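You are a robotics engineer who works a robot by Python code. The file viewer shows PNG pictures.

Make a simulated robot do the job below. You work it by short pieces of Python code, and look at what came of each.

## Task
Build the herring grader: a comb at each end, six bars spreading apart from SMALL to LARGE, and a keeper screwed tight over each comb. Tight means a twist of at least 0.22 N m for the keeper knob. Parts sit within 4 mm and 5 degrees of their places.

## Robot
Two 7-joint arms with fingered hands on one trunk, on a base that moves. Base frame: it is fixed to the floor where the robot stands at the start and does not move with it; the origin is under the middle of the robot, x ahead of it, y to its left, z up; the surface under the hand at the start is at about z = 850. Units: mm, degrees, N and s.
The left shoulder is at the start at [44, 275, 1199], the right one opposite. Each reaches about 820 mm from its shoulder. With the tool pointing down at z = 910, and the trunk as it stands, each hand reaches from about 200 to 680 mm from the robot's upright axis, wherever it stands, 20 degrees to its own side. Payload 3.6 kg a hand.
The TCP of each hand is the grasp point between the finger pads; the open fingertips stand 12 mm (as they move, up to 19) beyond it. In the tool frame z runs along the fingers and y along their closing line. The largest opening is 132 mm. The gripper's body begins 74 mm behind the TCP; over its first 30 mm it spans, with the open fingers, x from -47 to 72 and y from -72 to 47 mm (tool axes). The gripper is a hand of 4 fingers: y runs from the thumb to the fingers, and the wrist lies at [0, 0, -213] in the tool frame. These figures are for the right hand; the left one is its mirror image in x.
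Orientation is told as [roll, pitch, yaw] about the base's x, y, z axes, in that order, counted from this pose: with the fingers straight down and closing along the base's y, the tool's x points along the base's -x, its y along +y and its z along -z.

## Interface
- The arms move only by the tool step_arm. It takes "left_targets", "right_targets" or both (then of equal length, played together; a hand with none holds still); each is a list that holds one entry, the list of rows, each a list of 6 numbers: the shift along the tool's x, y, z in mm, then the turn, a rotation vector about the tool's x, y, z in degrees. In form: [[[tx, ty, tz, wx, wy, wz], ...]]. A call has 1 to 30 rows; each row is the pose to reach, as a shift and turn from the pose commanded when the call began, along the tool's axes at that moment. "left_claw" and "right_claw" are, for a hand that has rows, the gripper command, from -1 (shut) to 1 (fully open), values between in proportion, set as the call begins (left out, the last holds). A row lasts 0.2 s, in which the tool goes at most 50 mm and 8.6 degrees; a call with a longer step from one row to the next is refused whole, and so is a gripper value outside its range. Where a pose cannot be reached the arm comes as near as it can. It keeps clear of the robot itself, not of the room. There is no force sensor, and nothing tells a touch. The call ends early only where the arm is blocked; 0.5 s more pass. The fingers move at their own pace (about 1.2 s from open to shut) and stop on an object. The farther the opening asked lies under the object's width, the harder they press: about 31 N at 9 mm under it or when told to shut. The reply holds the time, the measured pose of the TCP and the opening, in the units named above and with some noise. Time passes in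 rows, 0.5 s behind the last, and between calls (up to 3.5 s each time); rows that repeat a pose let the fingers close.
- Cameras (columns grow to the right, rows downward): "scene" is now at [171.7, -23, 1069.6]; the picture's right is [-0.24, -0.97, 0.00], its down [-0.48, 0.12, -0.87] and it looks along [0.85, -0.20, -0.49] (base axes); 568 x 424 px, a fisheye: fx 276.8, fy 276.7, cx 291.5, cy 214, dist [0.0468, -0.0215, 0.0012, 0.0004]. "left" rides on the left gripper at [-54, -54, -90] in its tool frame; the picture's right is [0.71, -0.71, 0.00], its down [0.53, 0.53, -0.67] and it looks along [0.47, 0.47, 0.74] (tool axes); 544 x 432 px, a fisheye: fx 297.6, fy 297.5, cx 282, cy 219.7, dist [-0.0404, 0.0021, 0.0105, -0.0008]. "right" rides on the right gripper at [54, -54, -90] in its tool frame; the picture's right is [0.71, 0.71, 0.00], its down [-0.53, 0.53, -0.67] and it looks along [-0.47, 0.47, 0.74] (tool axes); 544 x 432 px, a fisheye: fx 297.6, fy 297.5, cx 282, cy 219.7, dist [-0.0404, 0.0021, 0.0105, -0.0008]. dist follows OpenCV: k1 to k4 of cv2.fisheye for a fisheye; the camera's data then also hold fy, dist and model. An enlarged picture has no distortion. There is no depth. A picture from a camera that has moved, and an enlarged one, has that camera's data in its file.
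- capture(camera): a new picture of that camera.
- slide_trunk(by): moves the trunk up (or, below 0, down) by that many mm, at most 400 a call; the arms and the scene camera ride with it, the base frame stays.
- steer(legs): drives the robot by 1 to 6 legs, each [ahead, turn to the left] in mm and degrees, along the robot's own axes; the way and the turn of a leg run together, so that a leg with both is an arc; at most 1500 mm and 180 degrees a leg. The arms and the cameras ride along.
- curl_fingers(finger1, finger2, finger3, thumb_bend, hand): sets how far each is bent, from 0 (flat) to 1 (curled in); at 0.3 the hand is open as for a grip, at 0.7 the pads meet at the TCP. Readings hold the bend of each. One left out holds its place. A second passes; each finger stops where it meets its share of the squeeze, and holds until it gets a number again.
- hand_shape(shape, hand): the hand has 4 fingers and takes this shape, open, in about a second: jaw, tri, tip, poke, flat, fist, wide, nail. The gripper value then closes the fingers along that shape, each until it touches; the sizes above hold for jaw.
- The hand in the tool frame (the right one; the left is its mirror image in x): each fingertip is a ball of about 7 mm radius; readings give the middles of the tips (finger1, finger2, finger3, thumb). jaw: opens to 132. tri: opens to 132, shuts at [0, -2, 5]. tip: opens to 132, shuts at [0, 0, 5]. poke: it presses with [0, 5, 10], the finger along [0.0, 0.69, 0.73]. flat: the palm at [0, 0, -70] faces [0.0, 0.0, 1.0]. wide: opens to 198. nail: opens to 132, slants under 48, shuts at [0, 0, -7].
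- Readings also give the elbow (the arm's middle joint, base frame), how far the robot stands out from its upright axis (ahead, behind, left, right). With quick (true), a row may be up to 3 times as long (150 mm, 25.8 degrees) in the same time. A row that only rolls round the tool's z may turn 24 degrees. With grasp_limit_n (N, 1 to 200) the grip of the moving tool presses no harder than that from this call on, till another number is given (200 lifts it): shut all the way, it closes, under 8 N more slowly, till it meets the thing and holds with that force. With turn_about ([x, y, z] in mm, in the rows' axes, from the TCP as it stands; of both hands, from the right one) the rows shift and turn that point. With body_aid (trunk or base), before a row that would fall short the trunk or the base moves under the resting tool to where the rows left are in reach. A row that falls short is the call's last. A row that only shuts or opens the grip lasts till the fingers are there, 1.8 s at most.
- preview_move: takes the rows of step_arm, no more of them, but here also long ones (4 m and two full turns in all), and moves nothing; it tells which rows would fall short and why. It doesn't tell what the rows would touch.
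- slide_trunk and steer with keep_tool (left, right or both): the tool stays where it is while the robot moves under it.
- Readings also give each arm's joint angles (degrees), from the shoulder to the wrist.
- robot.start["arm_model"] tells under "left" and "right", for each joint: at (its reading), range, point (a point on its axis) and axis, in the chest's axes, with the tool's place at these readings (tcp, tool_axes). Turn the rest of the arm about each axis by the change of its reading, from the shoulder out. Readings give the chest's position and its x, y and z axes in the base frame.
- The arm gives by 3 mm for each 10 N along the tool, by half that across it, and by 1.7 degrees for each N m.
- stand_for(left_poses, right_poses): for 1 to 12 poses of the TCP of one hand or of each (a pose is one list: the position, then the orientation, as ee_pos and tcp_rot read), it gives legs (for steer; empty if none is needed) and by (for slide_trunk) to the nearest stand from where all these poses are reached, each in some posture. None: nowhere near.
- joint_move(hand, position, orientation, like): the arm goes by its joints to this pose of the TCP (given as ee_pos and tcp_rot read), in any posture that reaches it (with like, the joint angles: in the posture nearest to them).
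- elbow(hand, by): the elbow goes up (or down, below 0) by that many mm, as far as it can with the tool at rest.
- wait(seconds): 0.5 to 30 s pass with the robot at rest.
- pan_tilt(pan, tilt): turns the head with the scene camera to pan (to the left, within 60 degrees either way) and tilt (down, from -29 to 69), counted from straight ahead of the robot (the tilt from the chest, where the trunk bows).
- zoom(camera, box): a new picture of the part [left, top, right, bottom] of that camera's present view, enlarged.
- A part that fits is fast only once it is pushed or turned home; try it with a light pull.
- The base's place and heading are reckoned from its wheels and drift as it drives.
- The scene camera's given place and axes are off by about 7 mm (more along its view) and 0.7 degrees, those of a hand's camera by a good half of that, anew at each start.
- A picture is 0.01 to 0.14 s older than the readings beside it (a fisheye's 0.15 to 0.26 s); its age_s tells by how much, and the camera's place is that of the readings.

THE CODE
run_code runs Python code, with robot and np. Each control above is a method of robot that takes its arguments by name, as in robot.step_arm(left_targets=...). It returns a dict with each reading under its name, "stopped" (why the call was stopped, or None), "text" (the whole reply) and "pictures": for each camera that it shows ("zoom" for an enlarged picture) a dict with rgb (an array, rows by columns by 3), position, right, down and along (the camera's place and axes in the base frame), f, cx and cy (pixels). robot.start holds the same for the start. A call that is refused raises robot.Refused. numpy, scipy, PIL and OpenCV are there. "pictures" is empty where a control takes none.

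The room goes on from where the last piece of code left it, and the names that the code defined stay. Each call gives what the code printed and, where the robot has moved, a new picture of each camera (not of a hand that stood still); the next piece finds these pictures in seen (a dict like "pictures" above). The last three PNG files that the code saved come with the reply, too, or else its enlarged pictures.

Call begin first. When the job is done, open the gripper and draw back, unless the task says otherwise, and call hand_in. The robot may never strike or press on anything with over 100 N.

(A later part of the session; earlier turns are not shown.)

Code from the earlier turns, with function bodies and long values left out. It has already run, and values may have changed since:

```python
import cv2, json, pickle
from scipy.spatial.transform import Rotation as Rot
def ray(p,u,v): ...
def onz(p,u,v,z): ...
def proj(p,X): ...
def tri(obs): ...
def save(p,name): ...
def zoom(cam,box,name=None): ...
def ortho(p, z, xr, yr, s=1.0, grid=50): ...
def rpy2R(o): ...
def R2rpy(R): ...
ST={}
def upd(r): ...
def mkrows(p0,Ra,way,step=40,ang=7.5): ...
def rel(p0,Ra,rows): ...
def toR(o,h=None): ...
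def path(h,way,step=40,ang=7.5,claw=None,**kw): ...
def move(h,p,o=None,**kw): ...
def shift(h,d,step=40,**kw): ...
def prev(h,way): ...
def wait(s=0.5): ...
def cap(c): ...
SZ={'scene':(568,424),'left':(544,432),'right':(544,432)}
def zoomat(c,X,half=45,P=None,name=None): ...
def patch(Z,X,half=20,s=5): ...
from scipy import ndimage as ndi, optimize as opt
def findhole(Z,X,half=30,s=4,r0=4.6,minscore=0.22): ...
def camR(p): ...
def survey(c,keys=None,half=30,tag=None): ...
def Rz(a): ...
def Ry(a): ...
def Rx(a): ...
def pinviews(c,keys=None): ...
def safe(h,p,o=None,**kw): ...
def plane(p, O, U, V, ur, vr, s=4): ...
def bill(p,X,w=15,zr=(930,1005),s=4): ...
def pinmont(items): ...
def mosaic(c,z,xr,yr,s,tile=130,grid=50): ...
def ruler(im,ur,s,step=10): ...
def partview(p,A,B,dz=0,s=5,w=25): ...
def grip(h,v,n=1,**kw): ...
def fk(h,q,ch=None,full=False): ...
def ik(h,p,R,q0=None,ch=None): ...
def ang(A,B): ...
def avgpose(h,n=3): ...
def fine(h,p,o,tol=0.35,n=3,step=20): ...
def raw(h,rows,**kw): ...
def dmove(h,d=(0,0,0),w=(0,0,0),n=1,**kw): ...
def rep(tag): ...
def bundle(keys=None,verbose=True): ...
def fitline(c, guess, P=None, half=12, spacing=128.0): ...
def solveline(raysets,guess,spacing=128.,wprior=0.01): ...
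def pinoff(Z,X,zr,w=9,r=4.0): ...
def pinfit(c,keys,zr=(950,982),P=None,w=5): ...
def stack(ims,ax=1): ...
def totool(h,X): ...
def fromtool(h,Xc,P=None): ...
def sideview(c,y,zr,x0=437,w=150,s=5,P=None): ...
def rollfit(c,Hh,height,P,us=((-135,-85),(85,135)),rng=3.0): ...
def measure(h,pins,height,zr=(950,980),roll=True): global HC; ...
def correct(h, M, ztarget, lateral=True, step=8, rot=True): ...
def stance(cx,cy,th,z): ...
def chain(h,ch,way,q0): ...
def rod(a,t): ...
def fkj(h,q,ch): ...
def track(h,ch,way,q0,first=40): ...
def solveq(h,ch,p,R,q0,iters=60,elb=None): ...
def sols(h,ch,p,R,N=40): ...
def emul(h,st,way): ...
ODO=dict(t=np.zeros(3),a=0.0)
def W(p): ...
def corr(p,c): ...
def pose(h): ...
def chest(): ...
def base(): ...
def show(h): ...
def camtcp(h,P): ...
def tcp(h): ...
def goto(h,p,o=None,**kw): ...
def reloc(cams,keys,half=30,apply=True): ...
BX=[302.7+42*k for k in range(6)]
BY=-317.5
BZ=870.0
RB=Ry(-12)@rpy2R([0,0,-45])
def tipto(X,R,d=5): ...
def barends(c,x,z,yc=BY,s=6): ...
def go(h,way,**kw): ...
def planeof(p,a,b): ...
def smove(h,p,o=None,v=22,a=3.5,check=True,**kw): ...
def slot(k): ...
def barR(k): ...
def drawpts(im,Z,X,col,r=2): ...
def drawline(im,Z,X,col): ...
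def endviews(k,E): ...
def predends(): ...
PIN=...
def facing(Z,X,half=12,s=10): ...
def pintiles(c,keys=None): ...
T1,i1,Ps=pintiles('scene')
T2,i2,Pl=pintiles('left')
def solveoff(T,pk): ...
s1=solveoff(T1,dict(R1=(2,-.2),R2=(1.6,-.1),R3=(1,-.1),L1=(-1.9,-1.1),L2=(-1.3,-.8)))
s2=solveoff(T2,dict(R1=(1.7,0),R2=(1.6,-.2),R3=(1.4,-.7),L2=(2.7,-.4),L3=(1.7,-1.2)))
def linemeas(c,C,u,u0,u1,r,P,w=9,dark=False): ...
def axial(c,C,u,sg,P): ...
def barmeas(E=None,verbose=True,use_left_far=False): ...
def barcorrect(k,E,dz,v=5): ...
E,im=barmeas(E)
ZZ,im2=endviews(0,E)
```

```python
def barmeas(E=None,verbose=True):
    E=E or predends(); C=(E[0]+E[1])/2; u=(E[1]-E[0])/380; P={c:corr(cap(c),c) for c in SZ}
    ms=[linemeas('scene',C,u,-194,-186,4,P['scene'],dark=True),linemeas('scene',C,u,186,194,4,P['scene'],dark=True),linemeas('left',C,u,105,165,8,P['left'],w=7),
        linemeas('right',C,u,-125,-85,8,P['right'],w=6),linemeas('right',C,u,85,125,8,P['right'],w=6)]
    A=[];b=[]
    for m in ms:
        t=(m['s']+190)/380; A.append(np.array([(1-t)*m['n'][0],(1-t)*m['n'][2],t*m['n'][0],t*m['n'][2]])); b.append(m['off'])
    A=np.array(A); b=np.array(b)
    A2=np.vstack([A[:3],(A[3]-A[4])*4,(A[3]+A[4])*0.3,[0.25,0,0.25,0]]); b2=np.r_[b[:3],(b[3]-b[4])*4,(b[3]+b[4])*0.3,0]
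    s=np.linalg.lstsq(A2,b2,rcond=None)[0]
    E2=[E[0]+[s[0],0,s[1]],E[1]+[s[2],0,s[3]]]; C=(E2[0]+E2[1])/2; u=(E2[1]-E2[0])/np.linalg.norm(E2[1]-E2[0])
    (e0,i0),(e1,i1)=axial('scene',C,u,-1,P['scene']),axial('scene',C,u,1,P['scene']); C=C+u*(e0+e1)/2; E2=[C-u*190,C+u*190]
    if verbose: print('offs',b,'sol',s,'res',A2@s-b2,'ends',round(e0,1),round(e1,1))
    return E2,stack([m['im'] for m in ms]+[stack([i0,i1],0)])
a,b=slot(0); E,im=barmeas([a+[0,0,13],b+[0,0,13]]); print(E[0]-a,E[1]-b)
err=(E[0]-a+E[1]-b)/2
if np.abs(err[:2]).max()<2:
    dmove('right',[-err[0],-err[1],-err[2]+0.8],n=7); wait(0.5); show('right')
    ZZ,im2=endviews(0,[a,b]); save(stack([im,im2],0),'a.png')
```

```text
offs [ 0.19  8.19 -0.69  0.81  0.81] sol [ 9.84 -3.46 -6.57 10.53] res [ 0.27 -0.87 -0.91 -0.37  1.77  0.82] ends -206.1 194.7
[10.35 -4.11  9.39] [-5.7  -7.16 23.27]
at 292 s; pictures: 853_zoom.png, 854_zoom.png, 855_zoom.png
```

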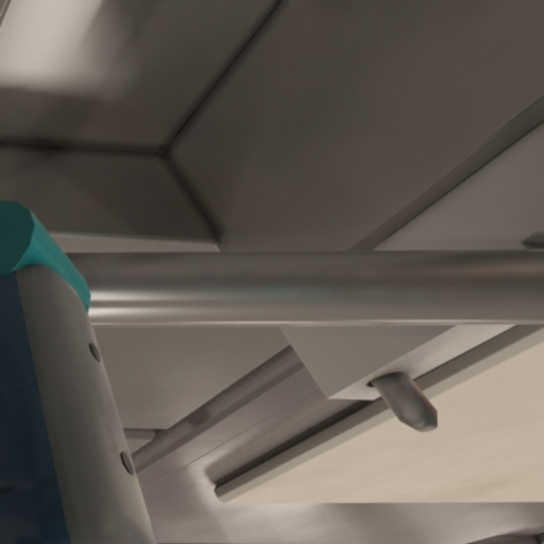

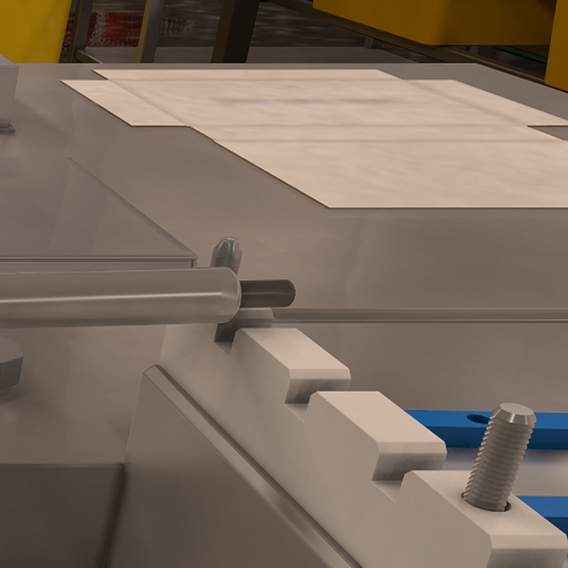

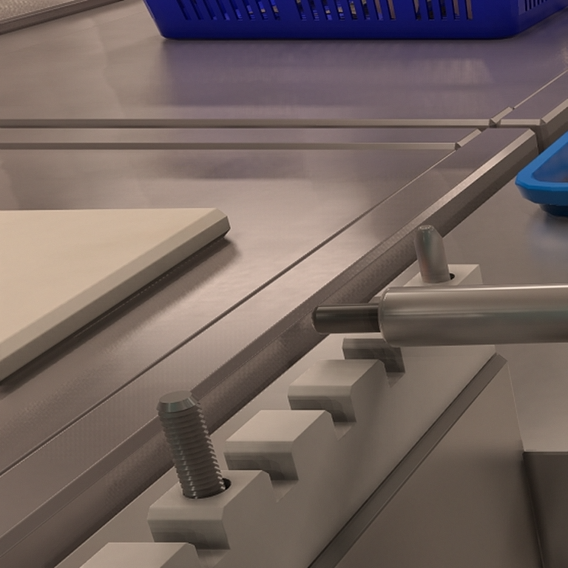

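```python
def linemeas(c,C,u,u0,u1,r,P,w=9,sig=6,dark=False):
    X=C+u*(u0+u1)/2; hf=int(np.clip((abs(u1-u0)/2+r+w)*P['f']/np.linalg.norm(X-P['position'])*1.2,45,150))
    Z=corr(zoomat(c,X,hf,P),c); d=X-Z['position']; n=np.cross(u,d); n/=np.linalg.norm(n); n*=np.sign(n[2]) if abs(n[2])>0.3 else np.sign(n[0])
    L=abs(u1-u0)/2; im=plane(Z,X,n,u,(-w-r,w+r),(-L,L),8); g=cv2.GaussianBlur(im.astype(np.float32),(0,0),1.5)
    dist=np.linalg.norm(np.cross(d,u)); ra=r/np.sqrt(1-(r/dist)**2); N=int(round(2*ra*8))
    gx=np.linalg.norm(np.gradient(g,axis=1),axis=2); gy=np.linalg.norm(np.gradient(g,axis=0),axis=2)
    pr=np.sqrt(np.maximum(gx-2*gy,0)).mean(0); pr=ndi.gaussian_filter1d(pr,1.0); sc=pr[:-N]*pr[N:]
    offs=(np.arange(len(sc))+N/2+0.5)/8-(w+r); sc=sc*np.exp(-0.5*(offs/sig)**2)
    i=sc.argmax(); off=offs[i]
    big=np.clip(plane(Z,X,n,u,(-w-r,w+r),(-14,14),8)*1.3,0,255).astype(np.uint8)
    for cc in(i,i+N): cv2.line(big,(int(cc),100),(int(cc),124),(0,255,0),2)
    return dict(X=X,n=n,off=off,s=(u0+u1)/2,im=big,Z=Z)
def barmeas(E=None,verbose=True,sig=6):
    E=E or predends(); C=(E[0]+E[1])/2; u=(E[1]-E[0])/380; P={c:corr(cap(c),c) for c in SZ}
    ms=[linemeas('scene',C,u,-175,-125,8,P['scene'],sig=sig),linemeas('scene',C,u,125,175,8,P['scene'],sig=sig),linemeas('left',C,u,105,165,8,P['left'],w=7,sig=sig),
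        linemeas('right',C,u,-125,-85,8,P['right'],w=6,sig=sig),linemeas('right',C,u,85,125,8,P['right'],w=6,sig=sig)]
    A=[];b=[]
    for m in ms:
        t=(m['s']+190)/380; A.append(np.array([(1-t)*m['n'][0],(1-t)*m['n'][2],t*m['n'][0],t*m['n'][2]])); b.append(m['off'])
    A=np.array(A); b=np.array(b)
    A2=np.vstack([A[:3],(A[3]-A[4])*4,(A[3]+A[4])*0.3,[0.25,0,0.25,0]]); b2=np.r_[b[:3],(b[3]-b[4])*4,(b[3]+b[4])*0.3,0]
    s=np.linalg.lstsq(A2,b2,rcond=None)[0]
    E2=[E[0]+[s[0],0,s[1]],E[1]+[s[2],0,s[3]]]; C=(E2[0]+E2[1])/2; u=(E2[1]-E2[0])/np.linalg.norm(E2[1]-E2[0])
    (e0,i0),(e1,i1)=axial('scene',C,u,-1,P['scene']),axial('scene',C,u,1,P['scene'])
    if abs(e1-e0-398.5)<4: C=C+u*(e0+e1)/2
    else: print('AXIAL UNSURE')
    E2=[C-u*190,C+u*190]
    if verbose: print('offs',b,'sol',s,'res',A2@s-b2,'ends',round(e0,1),round(e1,1))
    return E2,stack([m['im'] for m in ms]+[stack([i0,i1],0)])
a,b=slot(0); E,im=barmeas([a+[0,0,13],b+[0,0,13]],sig=3); print(E[0]-a,E[1]-b)
err=(E[0]-a+E[1]-b)/2; save(im,'a.png')
if np.abs(err[:2]).max()<2 and np.abs((E[0]-a)-(E[1]-b)).max()<4:
    dmove('right',[-err[0],-err[1],-err[2]+0.8],n=7); wait(0.5); show('right')
    ZZ,im2=endviews(0,[a,b]); save(stack([im,im2],0),'a.png')
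```

```text
offs [ 0.06  0.56 -0.56  0.81  0.94] sol [ 0.66 -0.34 -1.    1.31] res [-0.04  0.18  0.14  0.06 -0.37 -0.09] ends -199.1 198.5
[ 0.62  0.37 12.66] [-0.92 -0.95 14.3 ]
right [525.7 241.5 969.8] [  8.9  -7.6 -40.5] w 24.8 bend [0.65, 0.64, 0.64, 0.63] q [ 84.  22. -76.  74.  76. -79.  20.] elb [ 351.  -21. 1207.] t 294.3
at 294 s; pictures: scene, right, a.png
```

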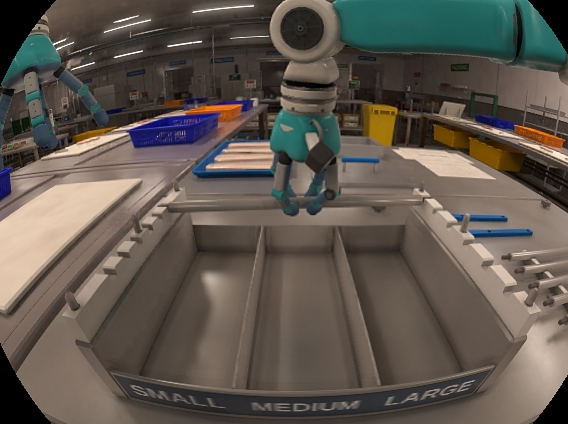

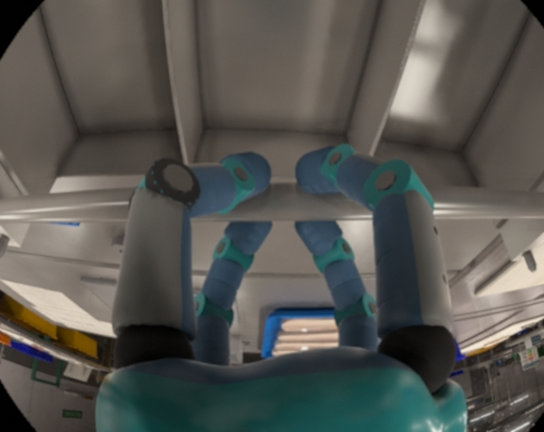

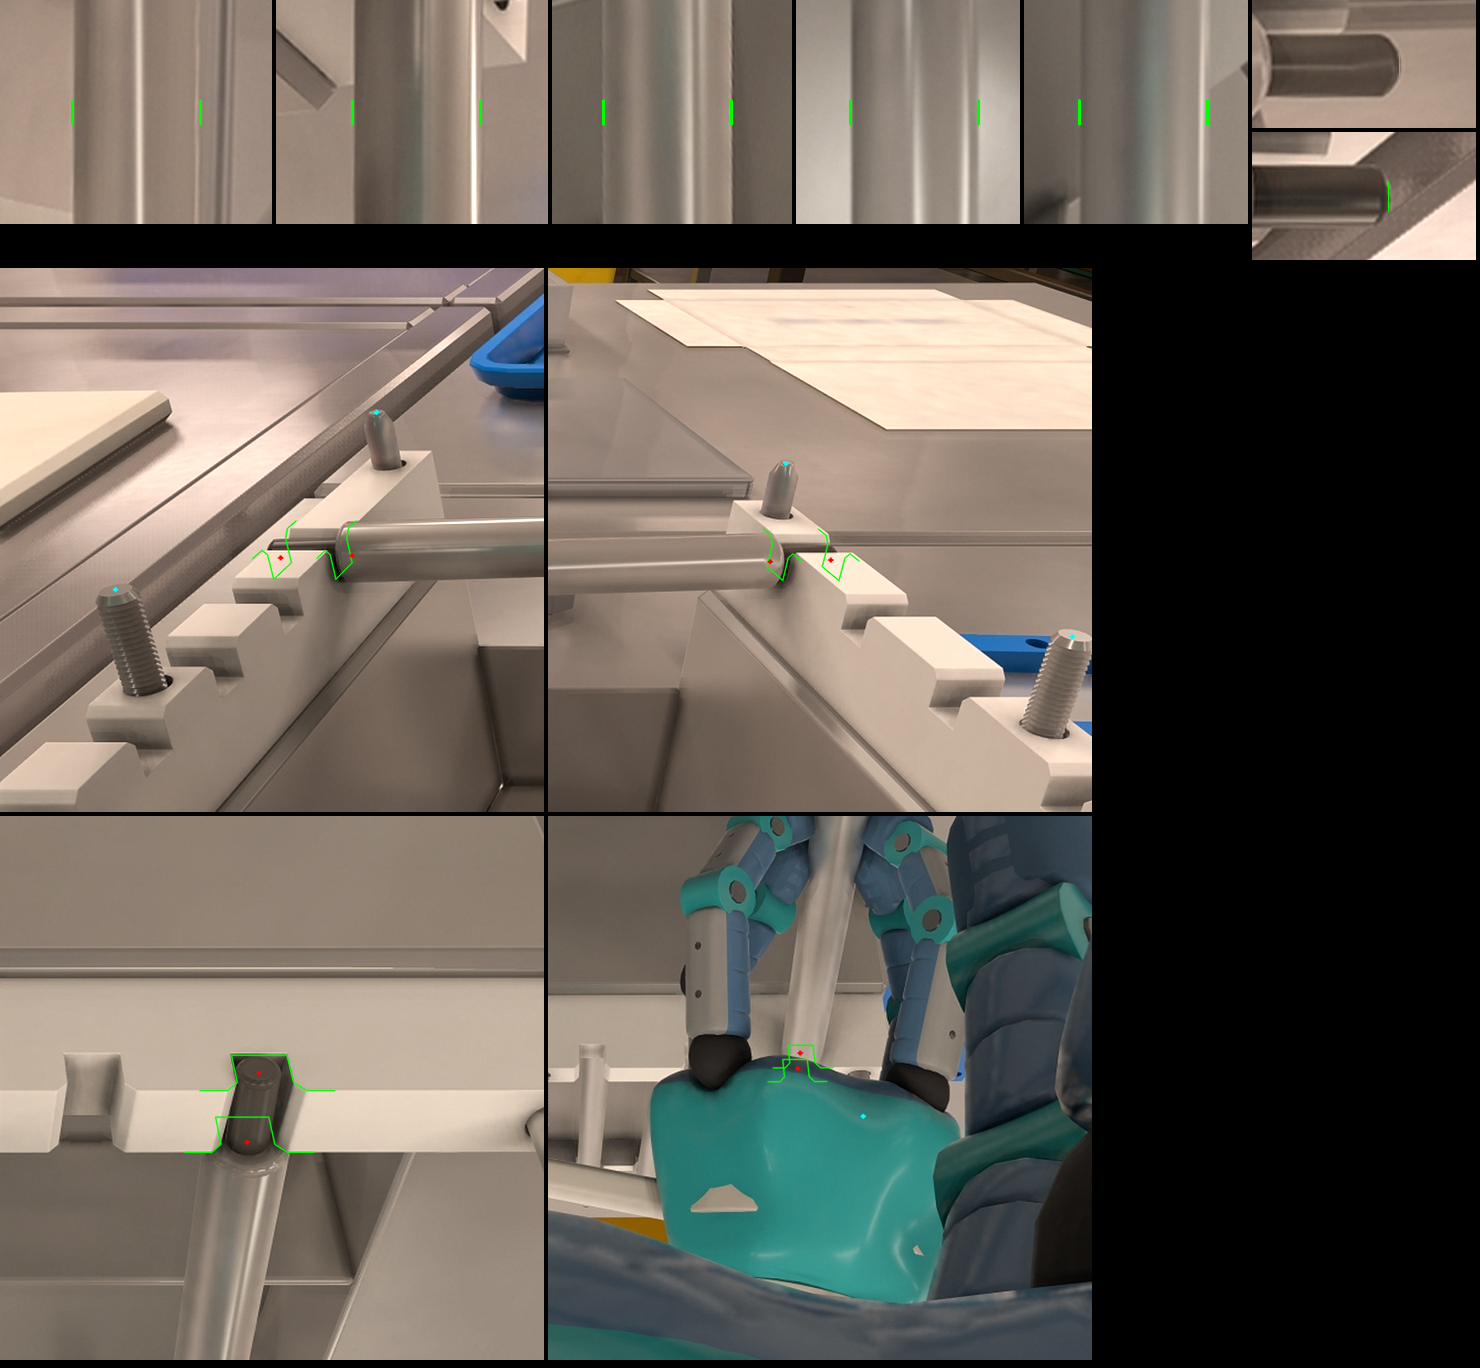

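```python
def release():
    grip('right',-0.45); wait(0.5); p,R=pose('right'); smove('right',p-R[:,2]*70,None,v=12)
def hoverbar(j):
    smove('right',[max(BX[j],430),-150,1040],RB,v=30)
    smove('right',tipto([BX[j],BY,1000],RB),RB,v=30,right_claw=-0.4)
    smove('right',tipto([BX[j],BY,955],RB),RB,v=15); wait(0.6)
    P=corr(cap('right'),'right'); C=np.array([BX[j],BY,BZ]); u=np.array([0,1.,0]); ims=[]; es=[]; xs=[]
    for sg in(-1,1):
        m=linemeas('right',C,u,sg*135,sg*170,8,P,w=5,sig=3); xs.append(m['off']/m['n'][0]); ims.append(m['im'])
    C[0]+=np.mean(xs)
    for sg in(-1,1): e,im=axial('right',C,u,sg,P); es.append(e); ims.append(im)
    C[1]+=np.mean(es); yaw=-np.degrees((xs[1]-xs[0])/305); ct=camtcp('right',P)
    print('x offs',np.round(xs,2),'ends',np.round(es,1),'centre',C,'yaw',round(yaw,2),'camtcp-reading',ct-pose('right')[0])
    return C,yaw,ct,stack(ims),abs(es[1]-es[0]-398.5)<4 and np.abs(xs).max()<3.5 and abs(np.mean(es))<5
def takebar(C,yaw,ct):
    Rg=Rz(yaw)@RB; tgt=tipto(C+[0,0,-0.3],Rg); p=pose('right')[0]; off=(p-ct)*[1,1,0.5]
    smove('right',tgt+off+[0,0,25],Rg,v=12); smove('right',pose('right')[0]*0+tgt+off,Rg,v=5); wait(0.5); print('at',tcp('right')[0]-tgt)
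    grip('right',-0.72,grasp_limit_n=10); wait(1.0); print(ST['right_gripper_width'],ST['right_fingertips'])
    dmove('right',[0,0,20],n=8); wait(0.7); print(ST['right_gripper_width'],ST['right_fingertips'])
    rad=[np.hypot(*t[:2]) for t in ST['right_fingertips']]
    return min(rad)>14 and ST['right_gripper_width']>21.5
release(); wait(0.5); Sv=cap('scene')['rgb']
C,yaw,ct,im,ok=hoverbar(1); print(ok); save(stack([im,Sv],0),'a.png')
if ok: print(takebar(C,yaw,ct))
```

```text
x offs [2.81 2.09] ends [-200.1  197.5] centre [ 347.15 -318.76  870.  ] yaw 0.14 camtcp-reading [ 0.52 -1.06  1.53]
True
at [-0.51  1.35 -0.83]
24.9 [[17.5, -0.2, 3.9], [0.3, 17.3, 3.9], [-16.8, -0.4, 3.5], [0.3, -18.2, 3.5]]
25.8 [[16.2, 0.9, 4.0], [0.3, 17.3, 3.9], [-16.0, -0.6, 4.0], [0.1, -17.5, 3.6]]
True
at 316 s; pictures: scene, right, a.png
```

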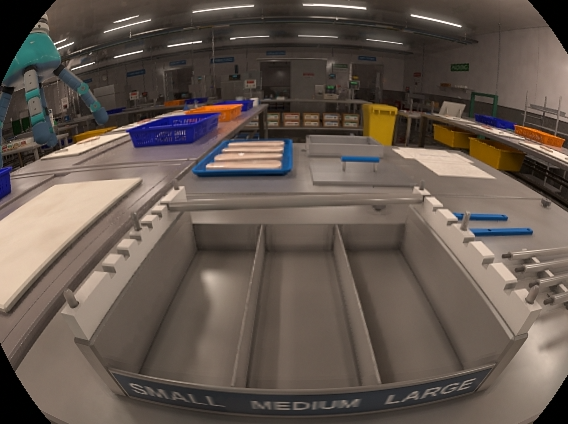

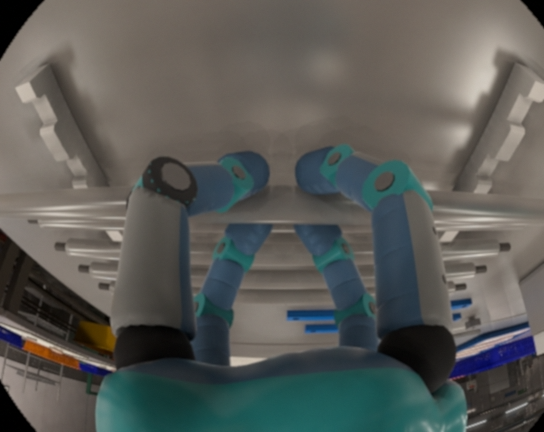

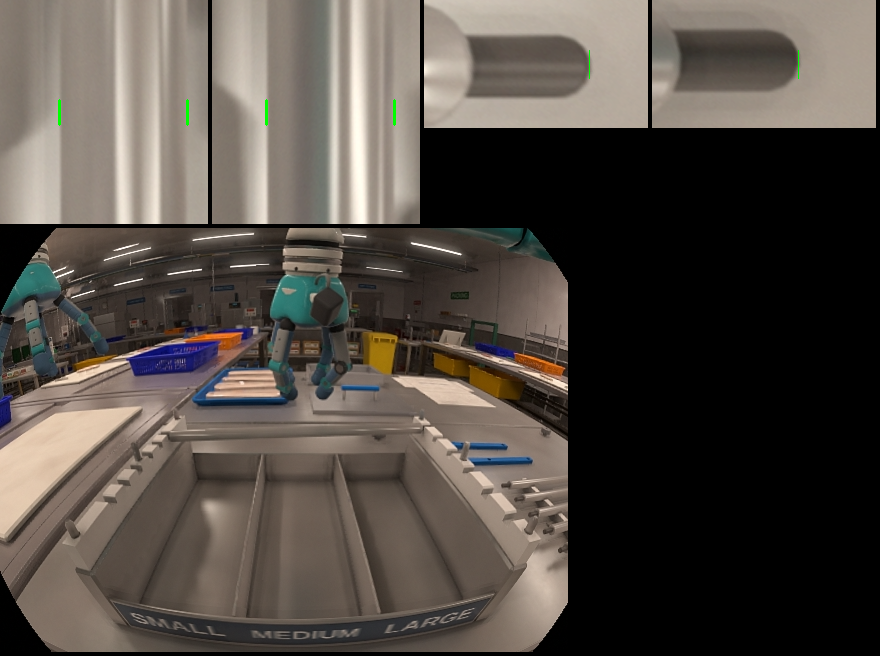

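```python
def carry(k):
    a,b=slot(k); mid=(a+b)/2; p=pose('right')[0]
    smove('right',[max(p[0],340),-318,1040],RB,v=16)
    smove('right',[max(mid[0]-20,420),-100,1040],barR(k))
    smove('right',tipto(mid+[0,0,69],barR(k)),barR(k))
    smove('right',tipto(mid+[0,0,45],barR(k)),barR(k),v=8); wait(0.7); print(ST['right_gripper_width'],ST['right_fingertips'])
    E,im=barmeas(); print(E[0]-a,E[1]-b); return E,im
def approach(k,E):
    a,b=slot(k); E=barcorrect(k,E,15); E,im=barmeas(E,sig=3); print(E[0]-a,E[1]-b)
    ZZ,im2=endviews(k,E); return E,stack([im,cv2.resize(im2,None,fx=0.8,fy=0.8)],0)
E,im=carry(1); a,b=slot(1)
if max(abs(E[0][0]-a[0]),abs(E[1][0]-b[0]))<9 and abs(E[0][2]-E[1][2])<14:
    E,im2=approach(1,E); im=stack([im,im2],0)
save(im,'a.png')
```

```text
25.0 [[16.2, 0.9, 4.0], [-0.3, 16.2, 4.0], [-15.9, 0.6, 3.9], [0.1, -17.5, 3.6]]
AXIAL UNSURE
offs [1.06 5.19 2.44 1.81 0.94] sol [ 8.08 -1.07 -1.04  4.87] res [ 0.81 -1.19 -1.33 -0.5   1.41  1.76] ends -190.5 196.1
[ 8.31 -1.21 45.02] [-0.98 -2.24 51.  ]
move [ -3.67   1.87 -33.01] turn [-0.9  -0.04 -1.41]
AXIAL UNSURE
offs [-2.44 -0.44  1.94  3.44  1.94] sol [ 8.39 -4.66  0.15 -1.32] res [ 1.58 -0.67 -0.92 -0.5  -1.43  2.14] ends -196.0 207.6
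[ 8.36  0.46 10.34] [ 0.18 -0.46 13.68]
at 329 s; pictures: scene, right, a.png
```

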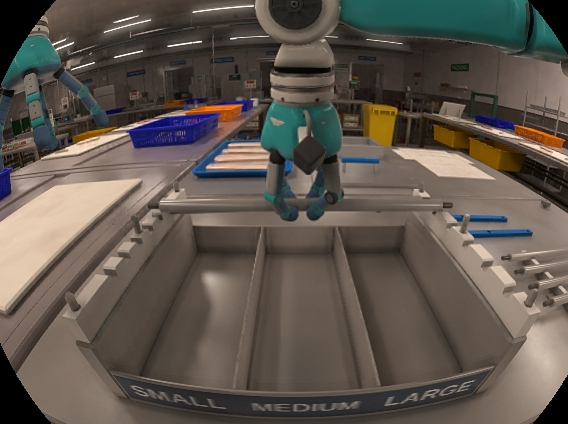

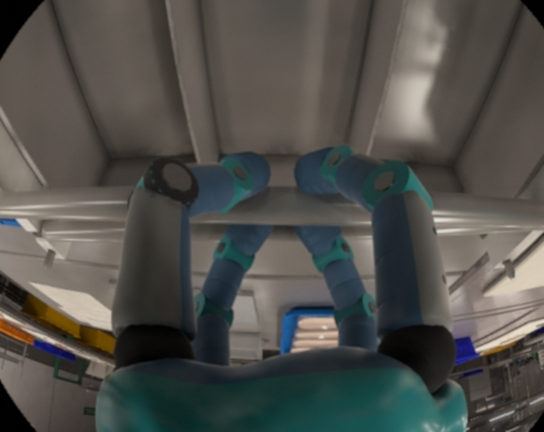

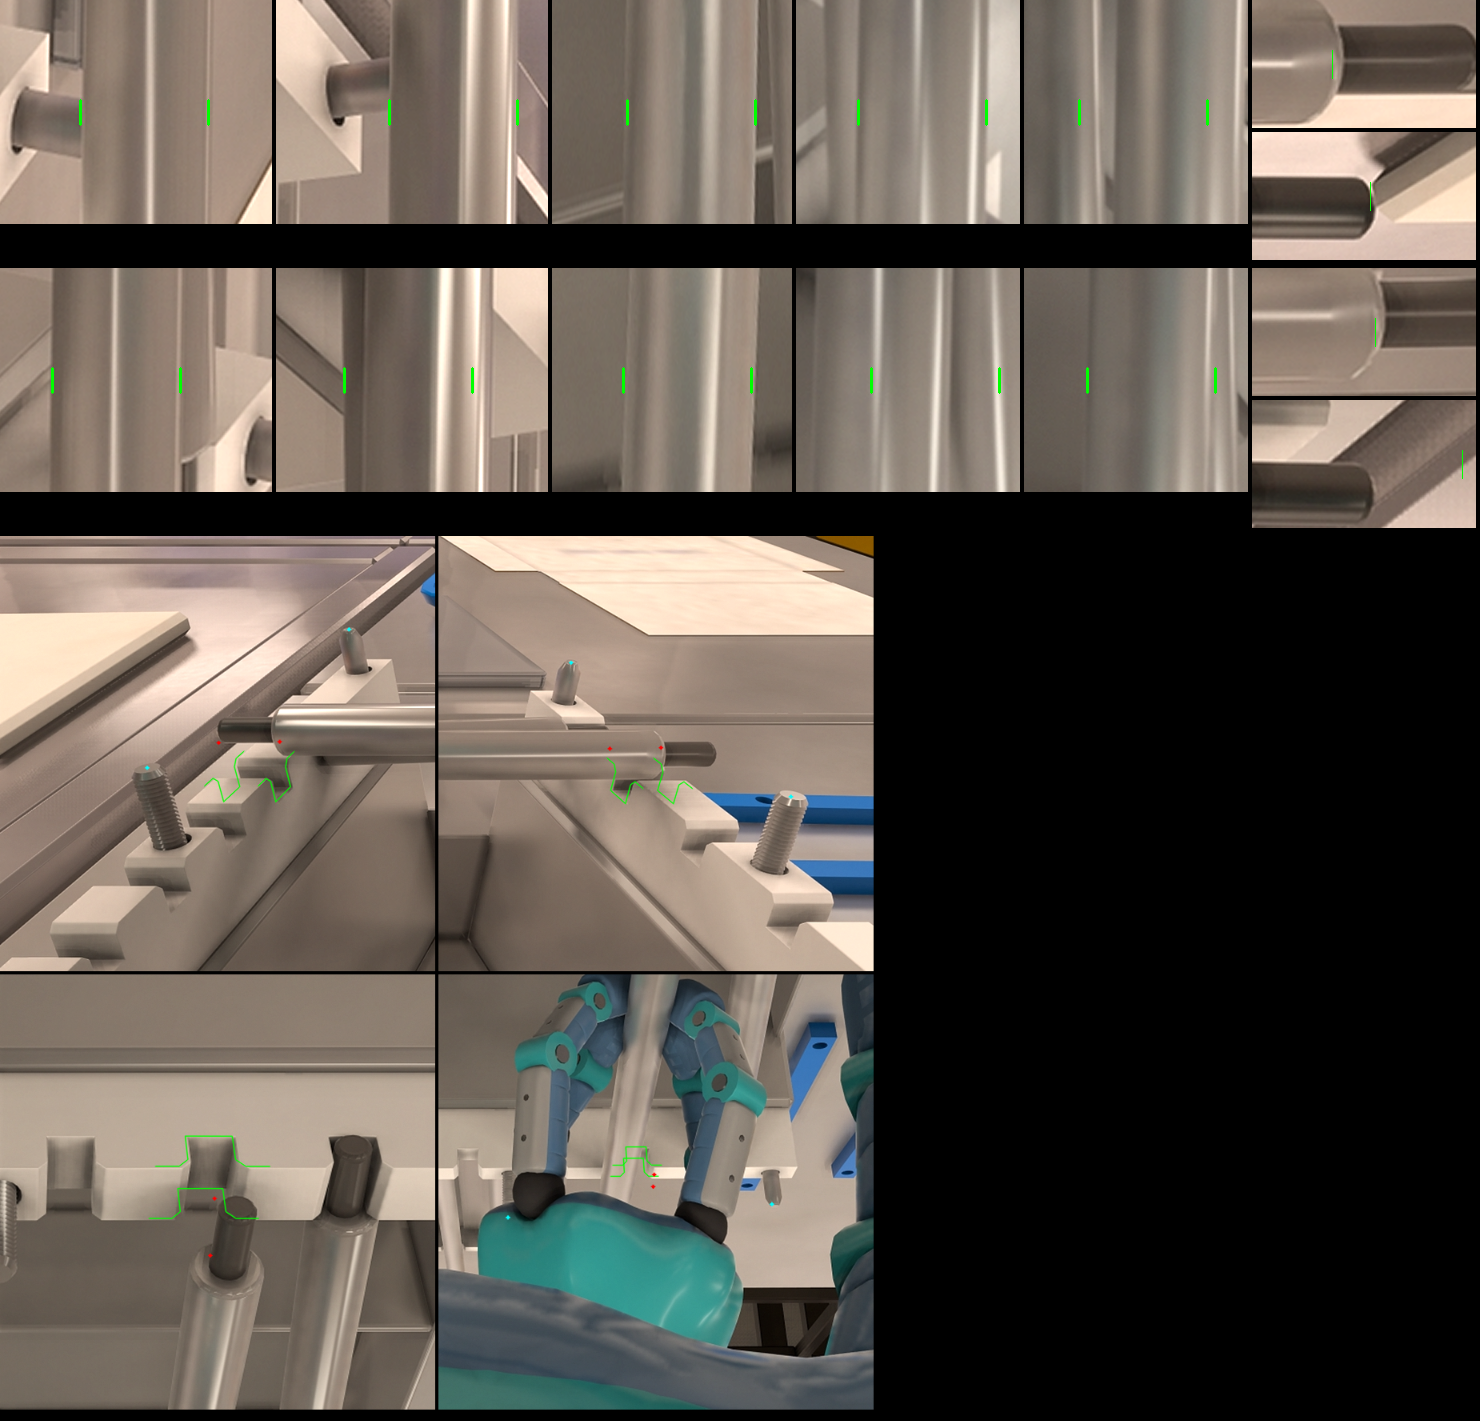

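```python
dmove('right',[0,0,22],n=6); wait(0.7)
def strip(c,C,u,P,segs,w=26,s=4):
    d=C-P['position']; n=np.cross(u,d); n/=np.linalg.norm(n); n*=np.sign(n[2]) if abs(n[2])>0.3 else np.sign(n[0])
    out=np.zeros((2*w*s,440*s,3),np.uint8); Wd,H=SZ[c]
    for a,b in segs:
        uv=proj(P,[C+u*t+n*o for t in(a,b) for o in(-w,w)]); ce=(uv.max(0)+uv.min(0))/2; hf=int(np.clip(np.ptp(uv,axis=0).max()*0.6,45,200))
        ce=np.clip(ce,hf,[Wd-hf,H-hf]).round(); Z=corr(zoom(c,[ce[0]-hf,ce[1]-hf,ce[0]+hf,ce[1]+hf]),c)
        out[:,(a+220)*s:(b+220)*s]=plane(Z,C,u,n,(a,b),(-w,w),s)
    return out,n,np.linalg.norm(np.cross(d,u))
def hough(im,dist,us,w=26,s=4,rng=16,st=0.25):
    g=cv2.GaussianBlur(im.astype(np.float32),(0,0),1.0); gy=np.linalg.norm(np.gradient(g,axis=0),axis=2); gx=np.linalg.norm(np.gradient(g,axis=1),axis=2)
    G=np.sqrt(np.clip(gy-1.5*gx,0,8)); valid=cv2.erode((im.max(2)>0).astype(np.uint8),np.ones((9,9)))
    b,r_=g[...,2],g[...,0]; valid=valid*(b<r_+6); G=G*valid
    U=np.concatenate([np.arange(a,b,2.0) for a,b in us]); r=np.where(np.abs(U)>182,4.,8.); r=r/np.sqrt(1-(r/dist)**2); wt=np.where(np.abs(U)>182,3.,1.)
    o=np.arange(-rng,rng+.01,st); t=(U+190)/380; oo=np.arange(-w,w,0.125); prof=np.zeros((len(U),len(oo)),np.float32)
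    for i,(uu,rr) in enumerate(zip(U,r)):
        col=G[:,int((uu+220)*s)-2:int((uu+220)*s)+3].mean(1); zz=w-(np.arange(len(col))+0.5)/s
        prof[i]=np.sqrt(np.interp(oo-rr,zz[::-1],col[::-1],0,0)*np.interp(oo+rr,zz[::-1],col[::-1],0,0))*wt[i]
    idx=np.clip(np.round((o[:,None,None]*(1-t)+o[None,:,None]*t+w)*8).astype(int),0,len(oo)-1)
    S=prof[np.arange(len(U)),idx].sum(-1)/wt.sum(); return o,S
CFG=dict(scene=([(-220,-110),(-110,0),(0,110),(110,220)],[(-195,-185),(-175,-45),(45,175),(185,195)]),
         left=([(-200,40),(40,220)],[(-120,172),(186,194)]),
         right=([(-140,-40),(-40,40),(40,140)],[(-135,-70),(-12,12),(70,135)]))
def barmeas(E=None,verbose=True):
    E=E or predends(); C=(E[0]+E[1])/2; u=(E[1]-E[0])/np.linalg.norm(E[1]-E[0]); D={}
    for c in SZ:
        P=corr(cap(c),c); im,n,dist=strip(c,C,u,P,CFG[c][0]); o,S=hough(im,dist,CFG[c][1]); D[c]=(im,n,dist,o,S/S.max())
    def peaks(c,N=6):
        S=D[c][4]; m=(S==ndi.maximum_filter(S,9)); ij=np.argwhere(m); ij=ij[np.argsort(-S[m])][:N]; o=D[c][3]; return [(S[i,j],o[i],o[j]) for i,j in ij]
    best=None
    for ps in peaks('scene'):
      for pl in peaks('left'):
        for pr in peaks('right',10):
            A=[];b=[]
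            for c,pk,wt in(('scene',ps,(1,1)),('left',pl,(0.6,1))):
                n=D[c][1]; A+=[np.array([n[0],n[2],0,0])*wt[0],np.array([0,0,n[0],n[2]])*wt[1]]; b+=[pk[1]*wt[0],pk[2]*wt[1]]
            n=D['right'][1]; A+=[np.array([n[0],n[2],-n[0],-n[2]])*0.5,np.array([n[0],n[2],n[0],n[2]])*0.3]; b+=[(pr[1]-pr[2])*0.5,(pr[1]+pr[2])*0.3]
            A=np.array(A);b=np.array(b); s=np.linalg.lstsq(A,b,rcond=None)[0]; res=A@s-b
            sc=ps[0]+pl[0]+0.5*pr[0]-min(0.1*(res**2).sum(),0.5)
            if best is None or sc>best[0]: best=(sc,s,res,dict(scene=ps,left=pl,right=pr))
    sc,s,res,pk=best; ex=np.array([1.,0,0]); ez=np.array([0,0,1.])
    E2=[C-u*190+ex*s[0]+ez*s[1],C+u*190+ex*s[2]+ez*s[3]]
    # axial: rays through the journal ends in the scene strip
    im,n,dist,_,_=D['scene']; g=cv2.GaussianBlur(im.astype(np.float32).mean(2),(0,0),1.0); Ps=corr(cap('scene'),'scene')['position']; uu=np.arange(440*4)/4-220+0.125
    oc=pk['scene'][1]+(pk['scene'][2]-pk['scene'][1])*(uu+190)/380; line=np.mean([ndi.map_coordinates(g,[(26-oc+k)*4-0.5,np.arange(440*4)],order=1) for k in(-0.5,0,0.5)],0); L=np.log(line+5); es=[]
    C2=(E2[0]+E2[1])/2; u2=(E2[1]-E2[0])/np.linalg.norm(E2[1]-E2[0]); marks=[]
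    for sg in(-1,1):
        cand=np.where((uu*sg>184)&(uu*sg<217))[0]; scr=[]
        for i in cand:
            inside=L[i-sg*np.arange(3,56)]; scr.append(L[i+sg*np.arange(2,6)].mean()-L[i-sg*np.arange(2,6)].mean()-2*inside.mean()-inside.std())
        i=cand[int(np.argmax(scr))]; gr=np.gradient(L)*sg; i=i-8+gr[i-8:i+9].argmax(); marks.append(i); X=C+u*uu[i]+n*oc[i]; d=(X-Ps)/np.linalg.norm(X-Ps)
        tt=np.linalg.lstsq(np.stack([u2,-d],1),Ps-C2,rcond=None)[0][0]; es.append(tt-sg*3.6*abs(d@u2)/np.linalg.norm(np.cross(d,u2)))
    okax=abs(es[1]-es[0]-398)<4
    if okax: C2=C2+u2*np.mean(es)
    ims=[]
    for c in SZ:
        im=np.clip(D[c][0]*1.3,0,255).astype(np.uint8)
        for t in range(-192,193,16):
            oc_=pk[c][1]+(pk[c][2]-pk[c][1])*(t+190)/380; r=4 if abs(t)>182 else 8
            for k in(-r,r): cv2.circle(im,(int((t+220)*4),int(round((26-oc_-k)*4))),2,(0,255,0),-1)
        if c=='scene':
            for i in marks: cv2.line(im,(int(i),40),(int(i),168),(255,0,0),1)
        ims.append(cv2.resize(im,None,fx=0.8,fy=0.8,interpolation=cv2.INTER_AREA))
    ok=okax and np.abs(res).max()<1.3
    if verbose: print({c:np.round(v,2).tolist() for c,v in pk.items()},'res',res,'ends',np.round(es,1),'OK' if ok else 'UNSURE')
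    return [C2-u2*190,C2+u2*190],stack(ims,0),ok
E,im,ok=barmeas(); a,b=slot(1); print(E[0]-a,E[1]-b)
ZZ,im2=endviews(1,E); save(stack([im,cv2.resize(im2,None,fx=0.8,fy=0.8)],0),'a.png')
```

```text
{'scene': [1.0, 0.0, 6.0], 'left': [1.0, -3.0, 3.25], 'right': [1.0, -0.5, 6.75]} res [ 0.04  0.17  0.04  0.09  0.17 -0.48] ends [-199.7  198.6] OK
[-10.6   -1.47  39.29] [ 4.57 -1.49 37.27]
at 332 s; pictures: scene, right, a.png
```

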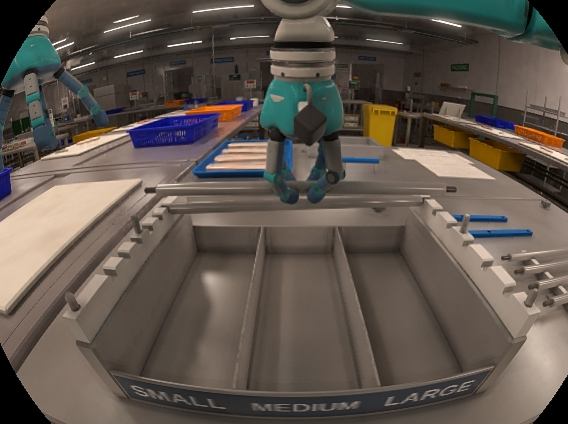

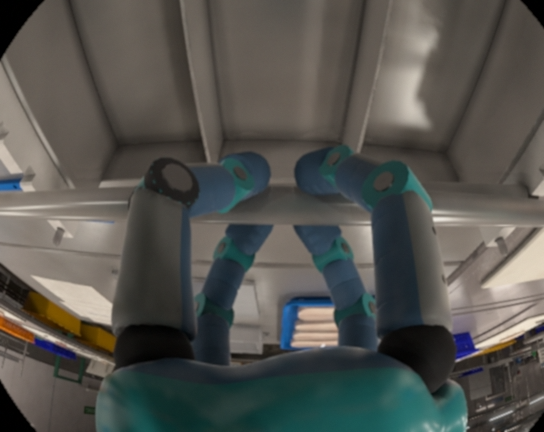

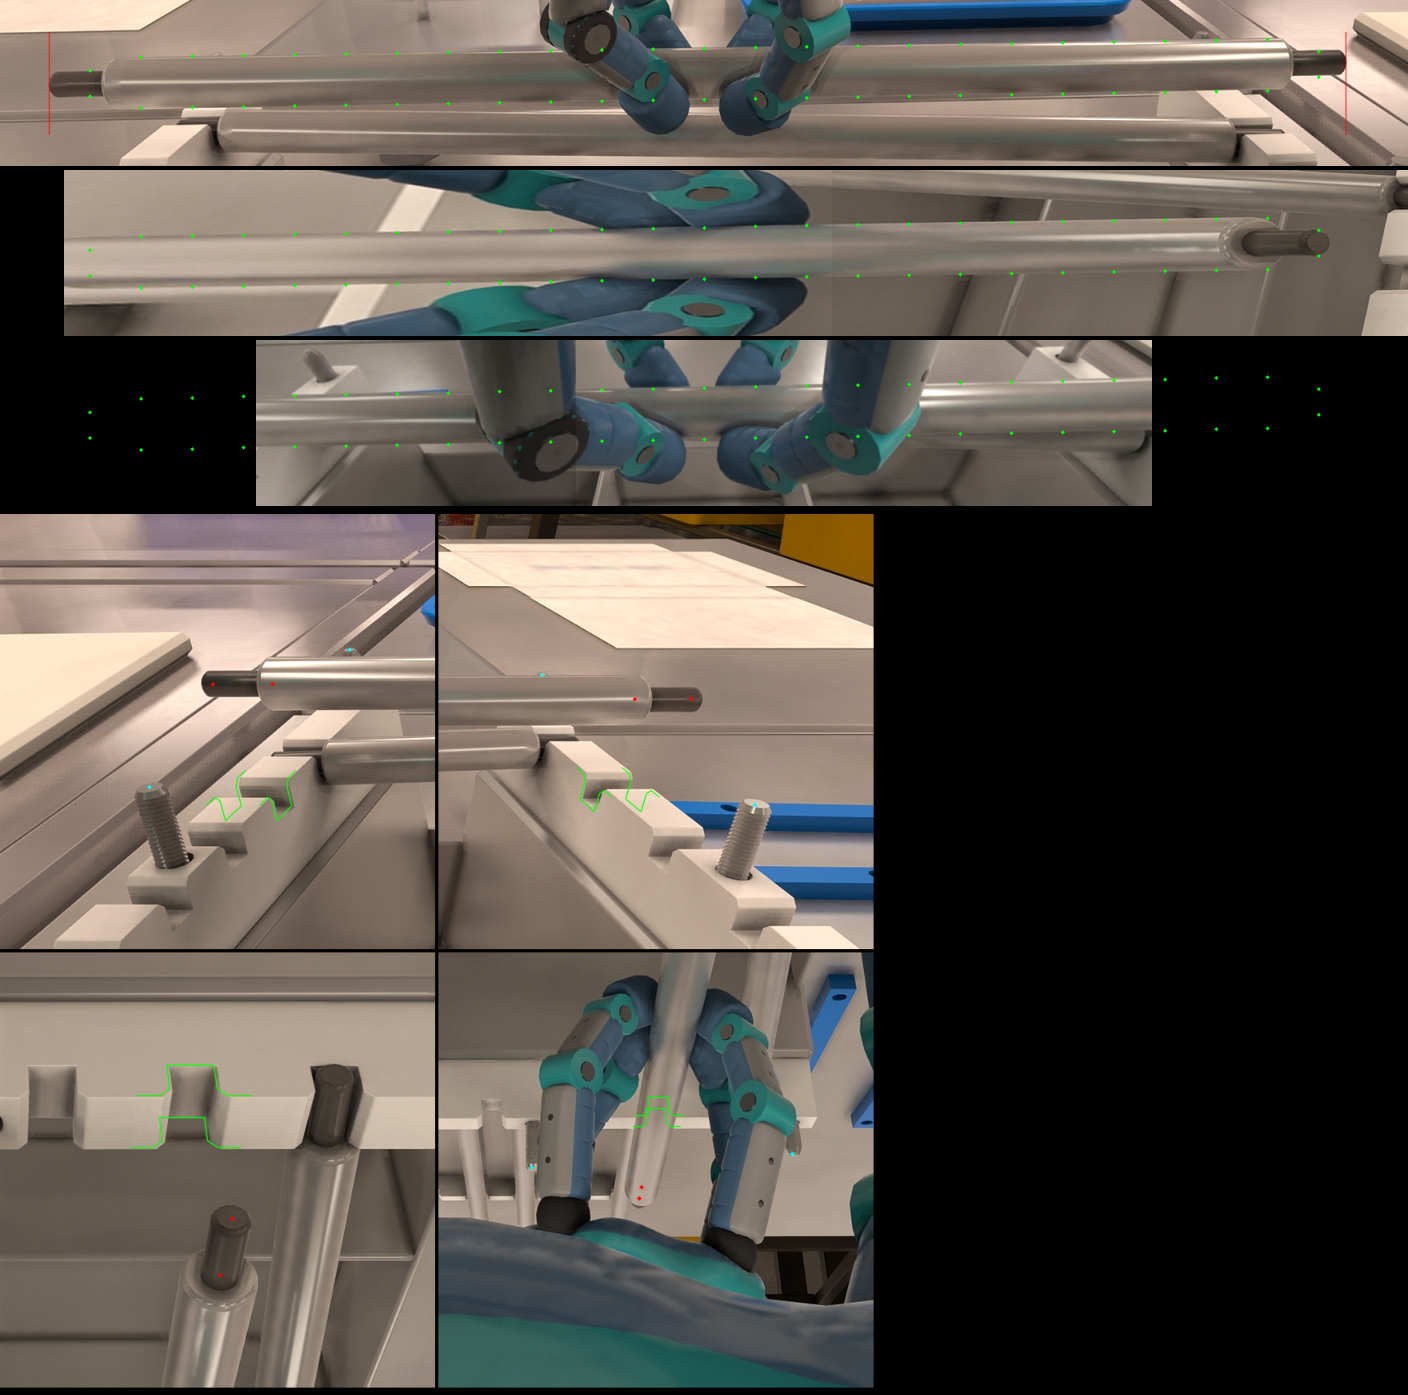

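```python
def seat(k,E):
    a,b=slot(k)
    for it in range(3):
        E=barcorrect(k,E,16); E,im,ok=barmeas(E); print(E[0]-a,E[1]-b)
        if not ok: return False,im
        err=(E[0]-a+E[1]-b)/2; dif=((E[0]-a)-(E[1]-b))/2
        if np.abs(err[:2]).max()<2.5 and abs(dif[0])<1.6 and abs(dif[2])<2: break
    else: return False,im
    dmove('right',[-err[0],-err[1],-3]); dmove('right',[0,0,-err[2]+3+1.5],n=6); wait(0.5); show('right')
    ZZ,im2=endviews(k,[a,b]); return True,stack([im,cv2.resize(im2,None,fx=0.8,fy=0.8)],0)
done,im=seat(1,E); print(done); save(im,'a.png')
```

```text
move [  2.99   1.46 -22.28] turn [0.3  0.01 2.29]
{'scene': [1.0, 0.75, -1.5], 'left': [1.0, -0.75, -0.5], 'right': [1.0, 0.25, -0.75]} res [-0.07  0.14 -0.05  0.05  0.26 -0.13] ends [-198.5  199.4] OK
[-1.08  0.67 17.2 ] [-0.23  0.28 14.6 ]
right [490.1 244.6 968.1] [  8.   -9.  -42.2] w 25.4 bend [0.65, 0.65, 0.66, 0.62] q [ 84.  23. -77.  83.  74. -82.  30.] elb [ 355.  -29. 1205.] t 336.8
True
at 337 s; pictures: scene, right, a.png
```

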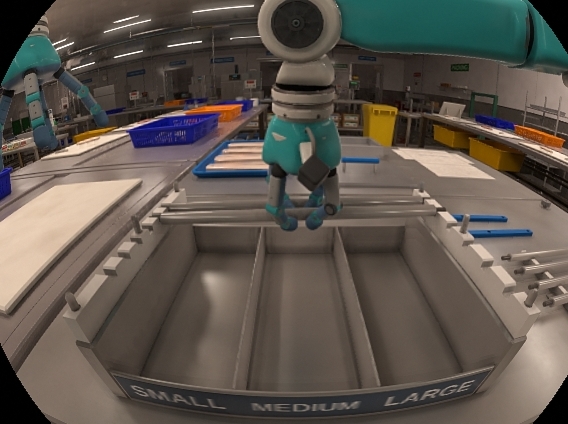

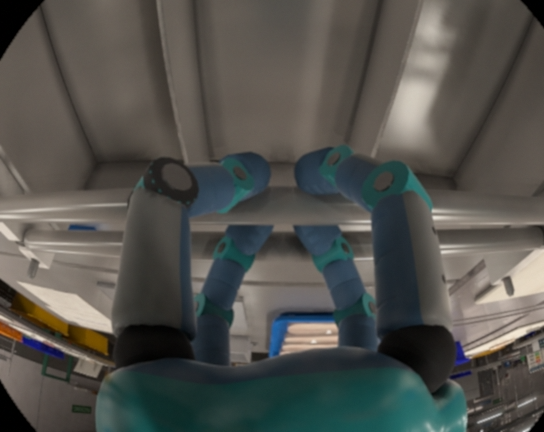

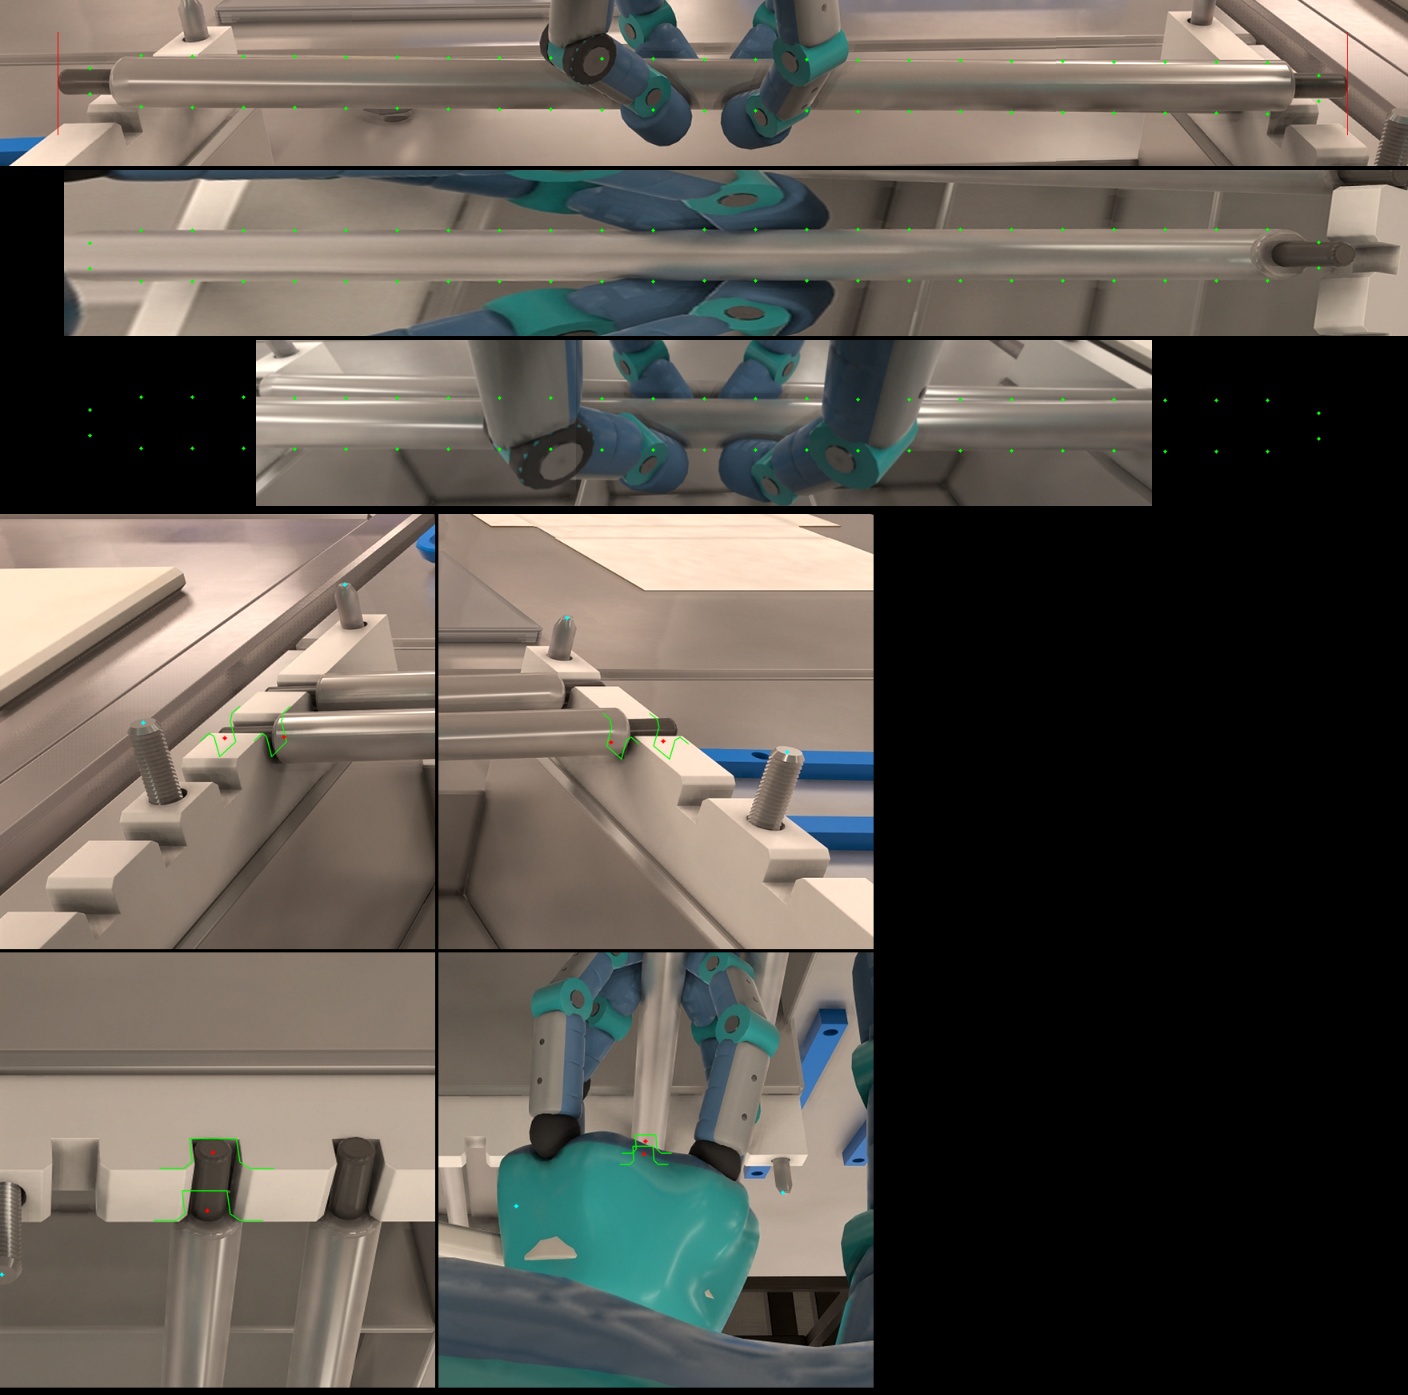

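```python
def release():
    grip('right',-0.5); wait(0.5); p,R=pose('right'); smove('right',p-R[:,2]*70,None,v=10)
dmove('right',[0,0,-1.5]); release(); wait(0.5)
ZZ,im2=endviews(1,list(slot(1))); save(cv2.resize(im2,None,fx=0.8,fy=0.8),'a.png')
```

```text
at 341 s; pictures: scene, right, a.png
```

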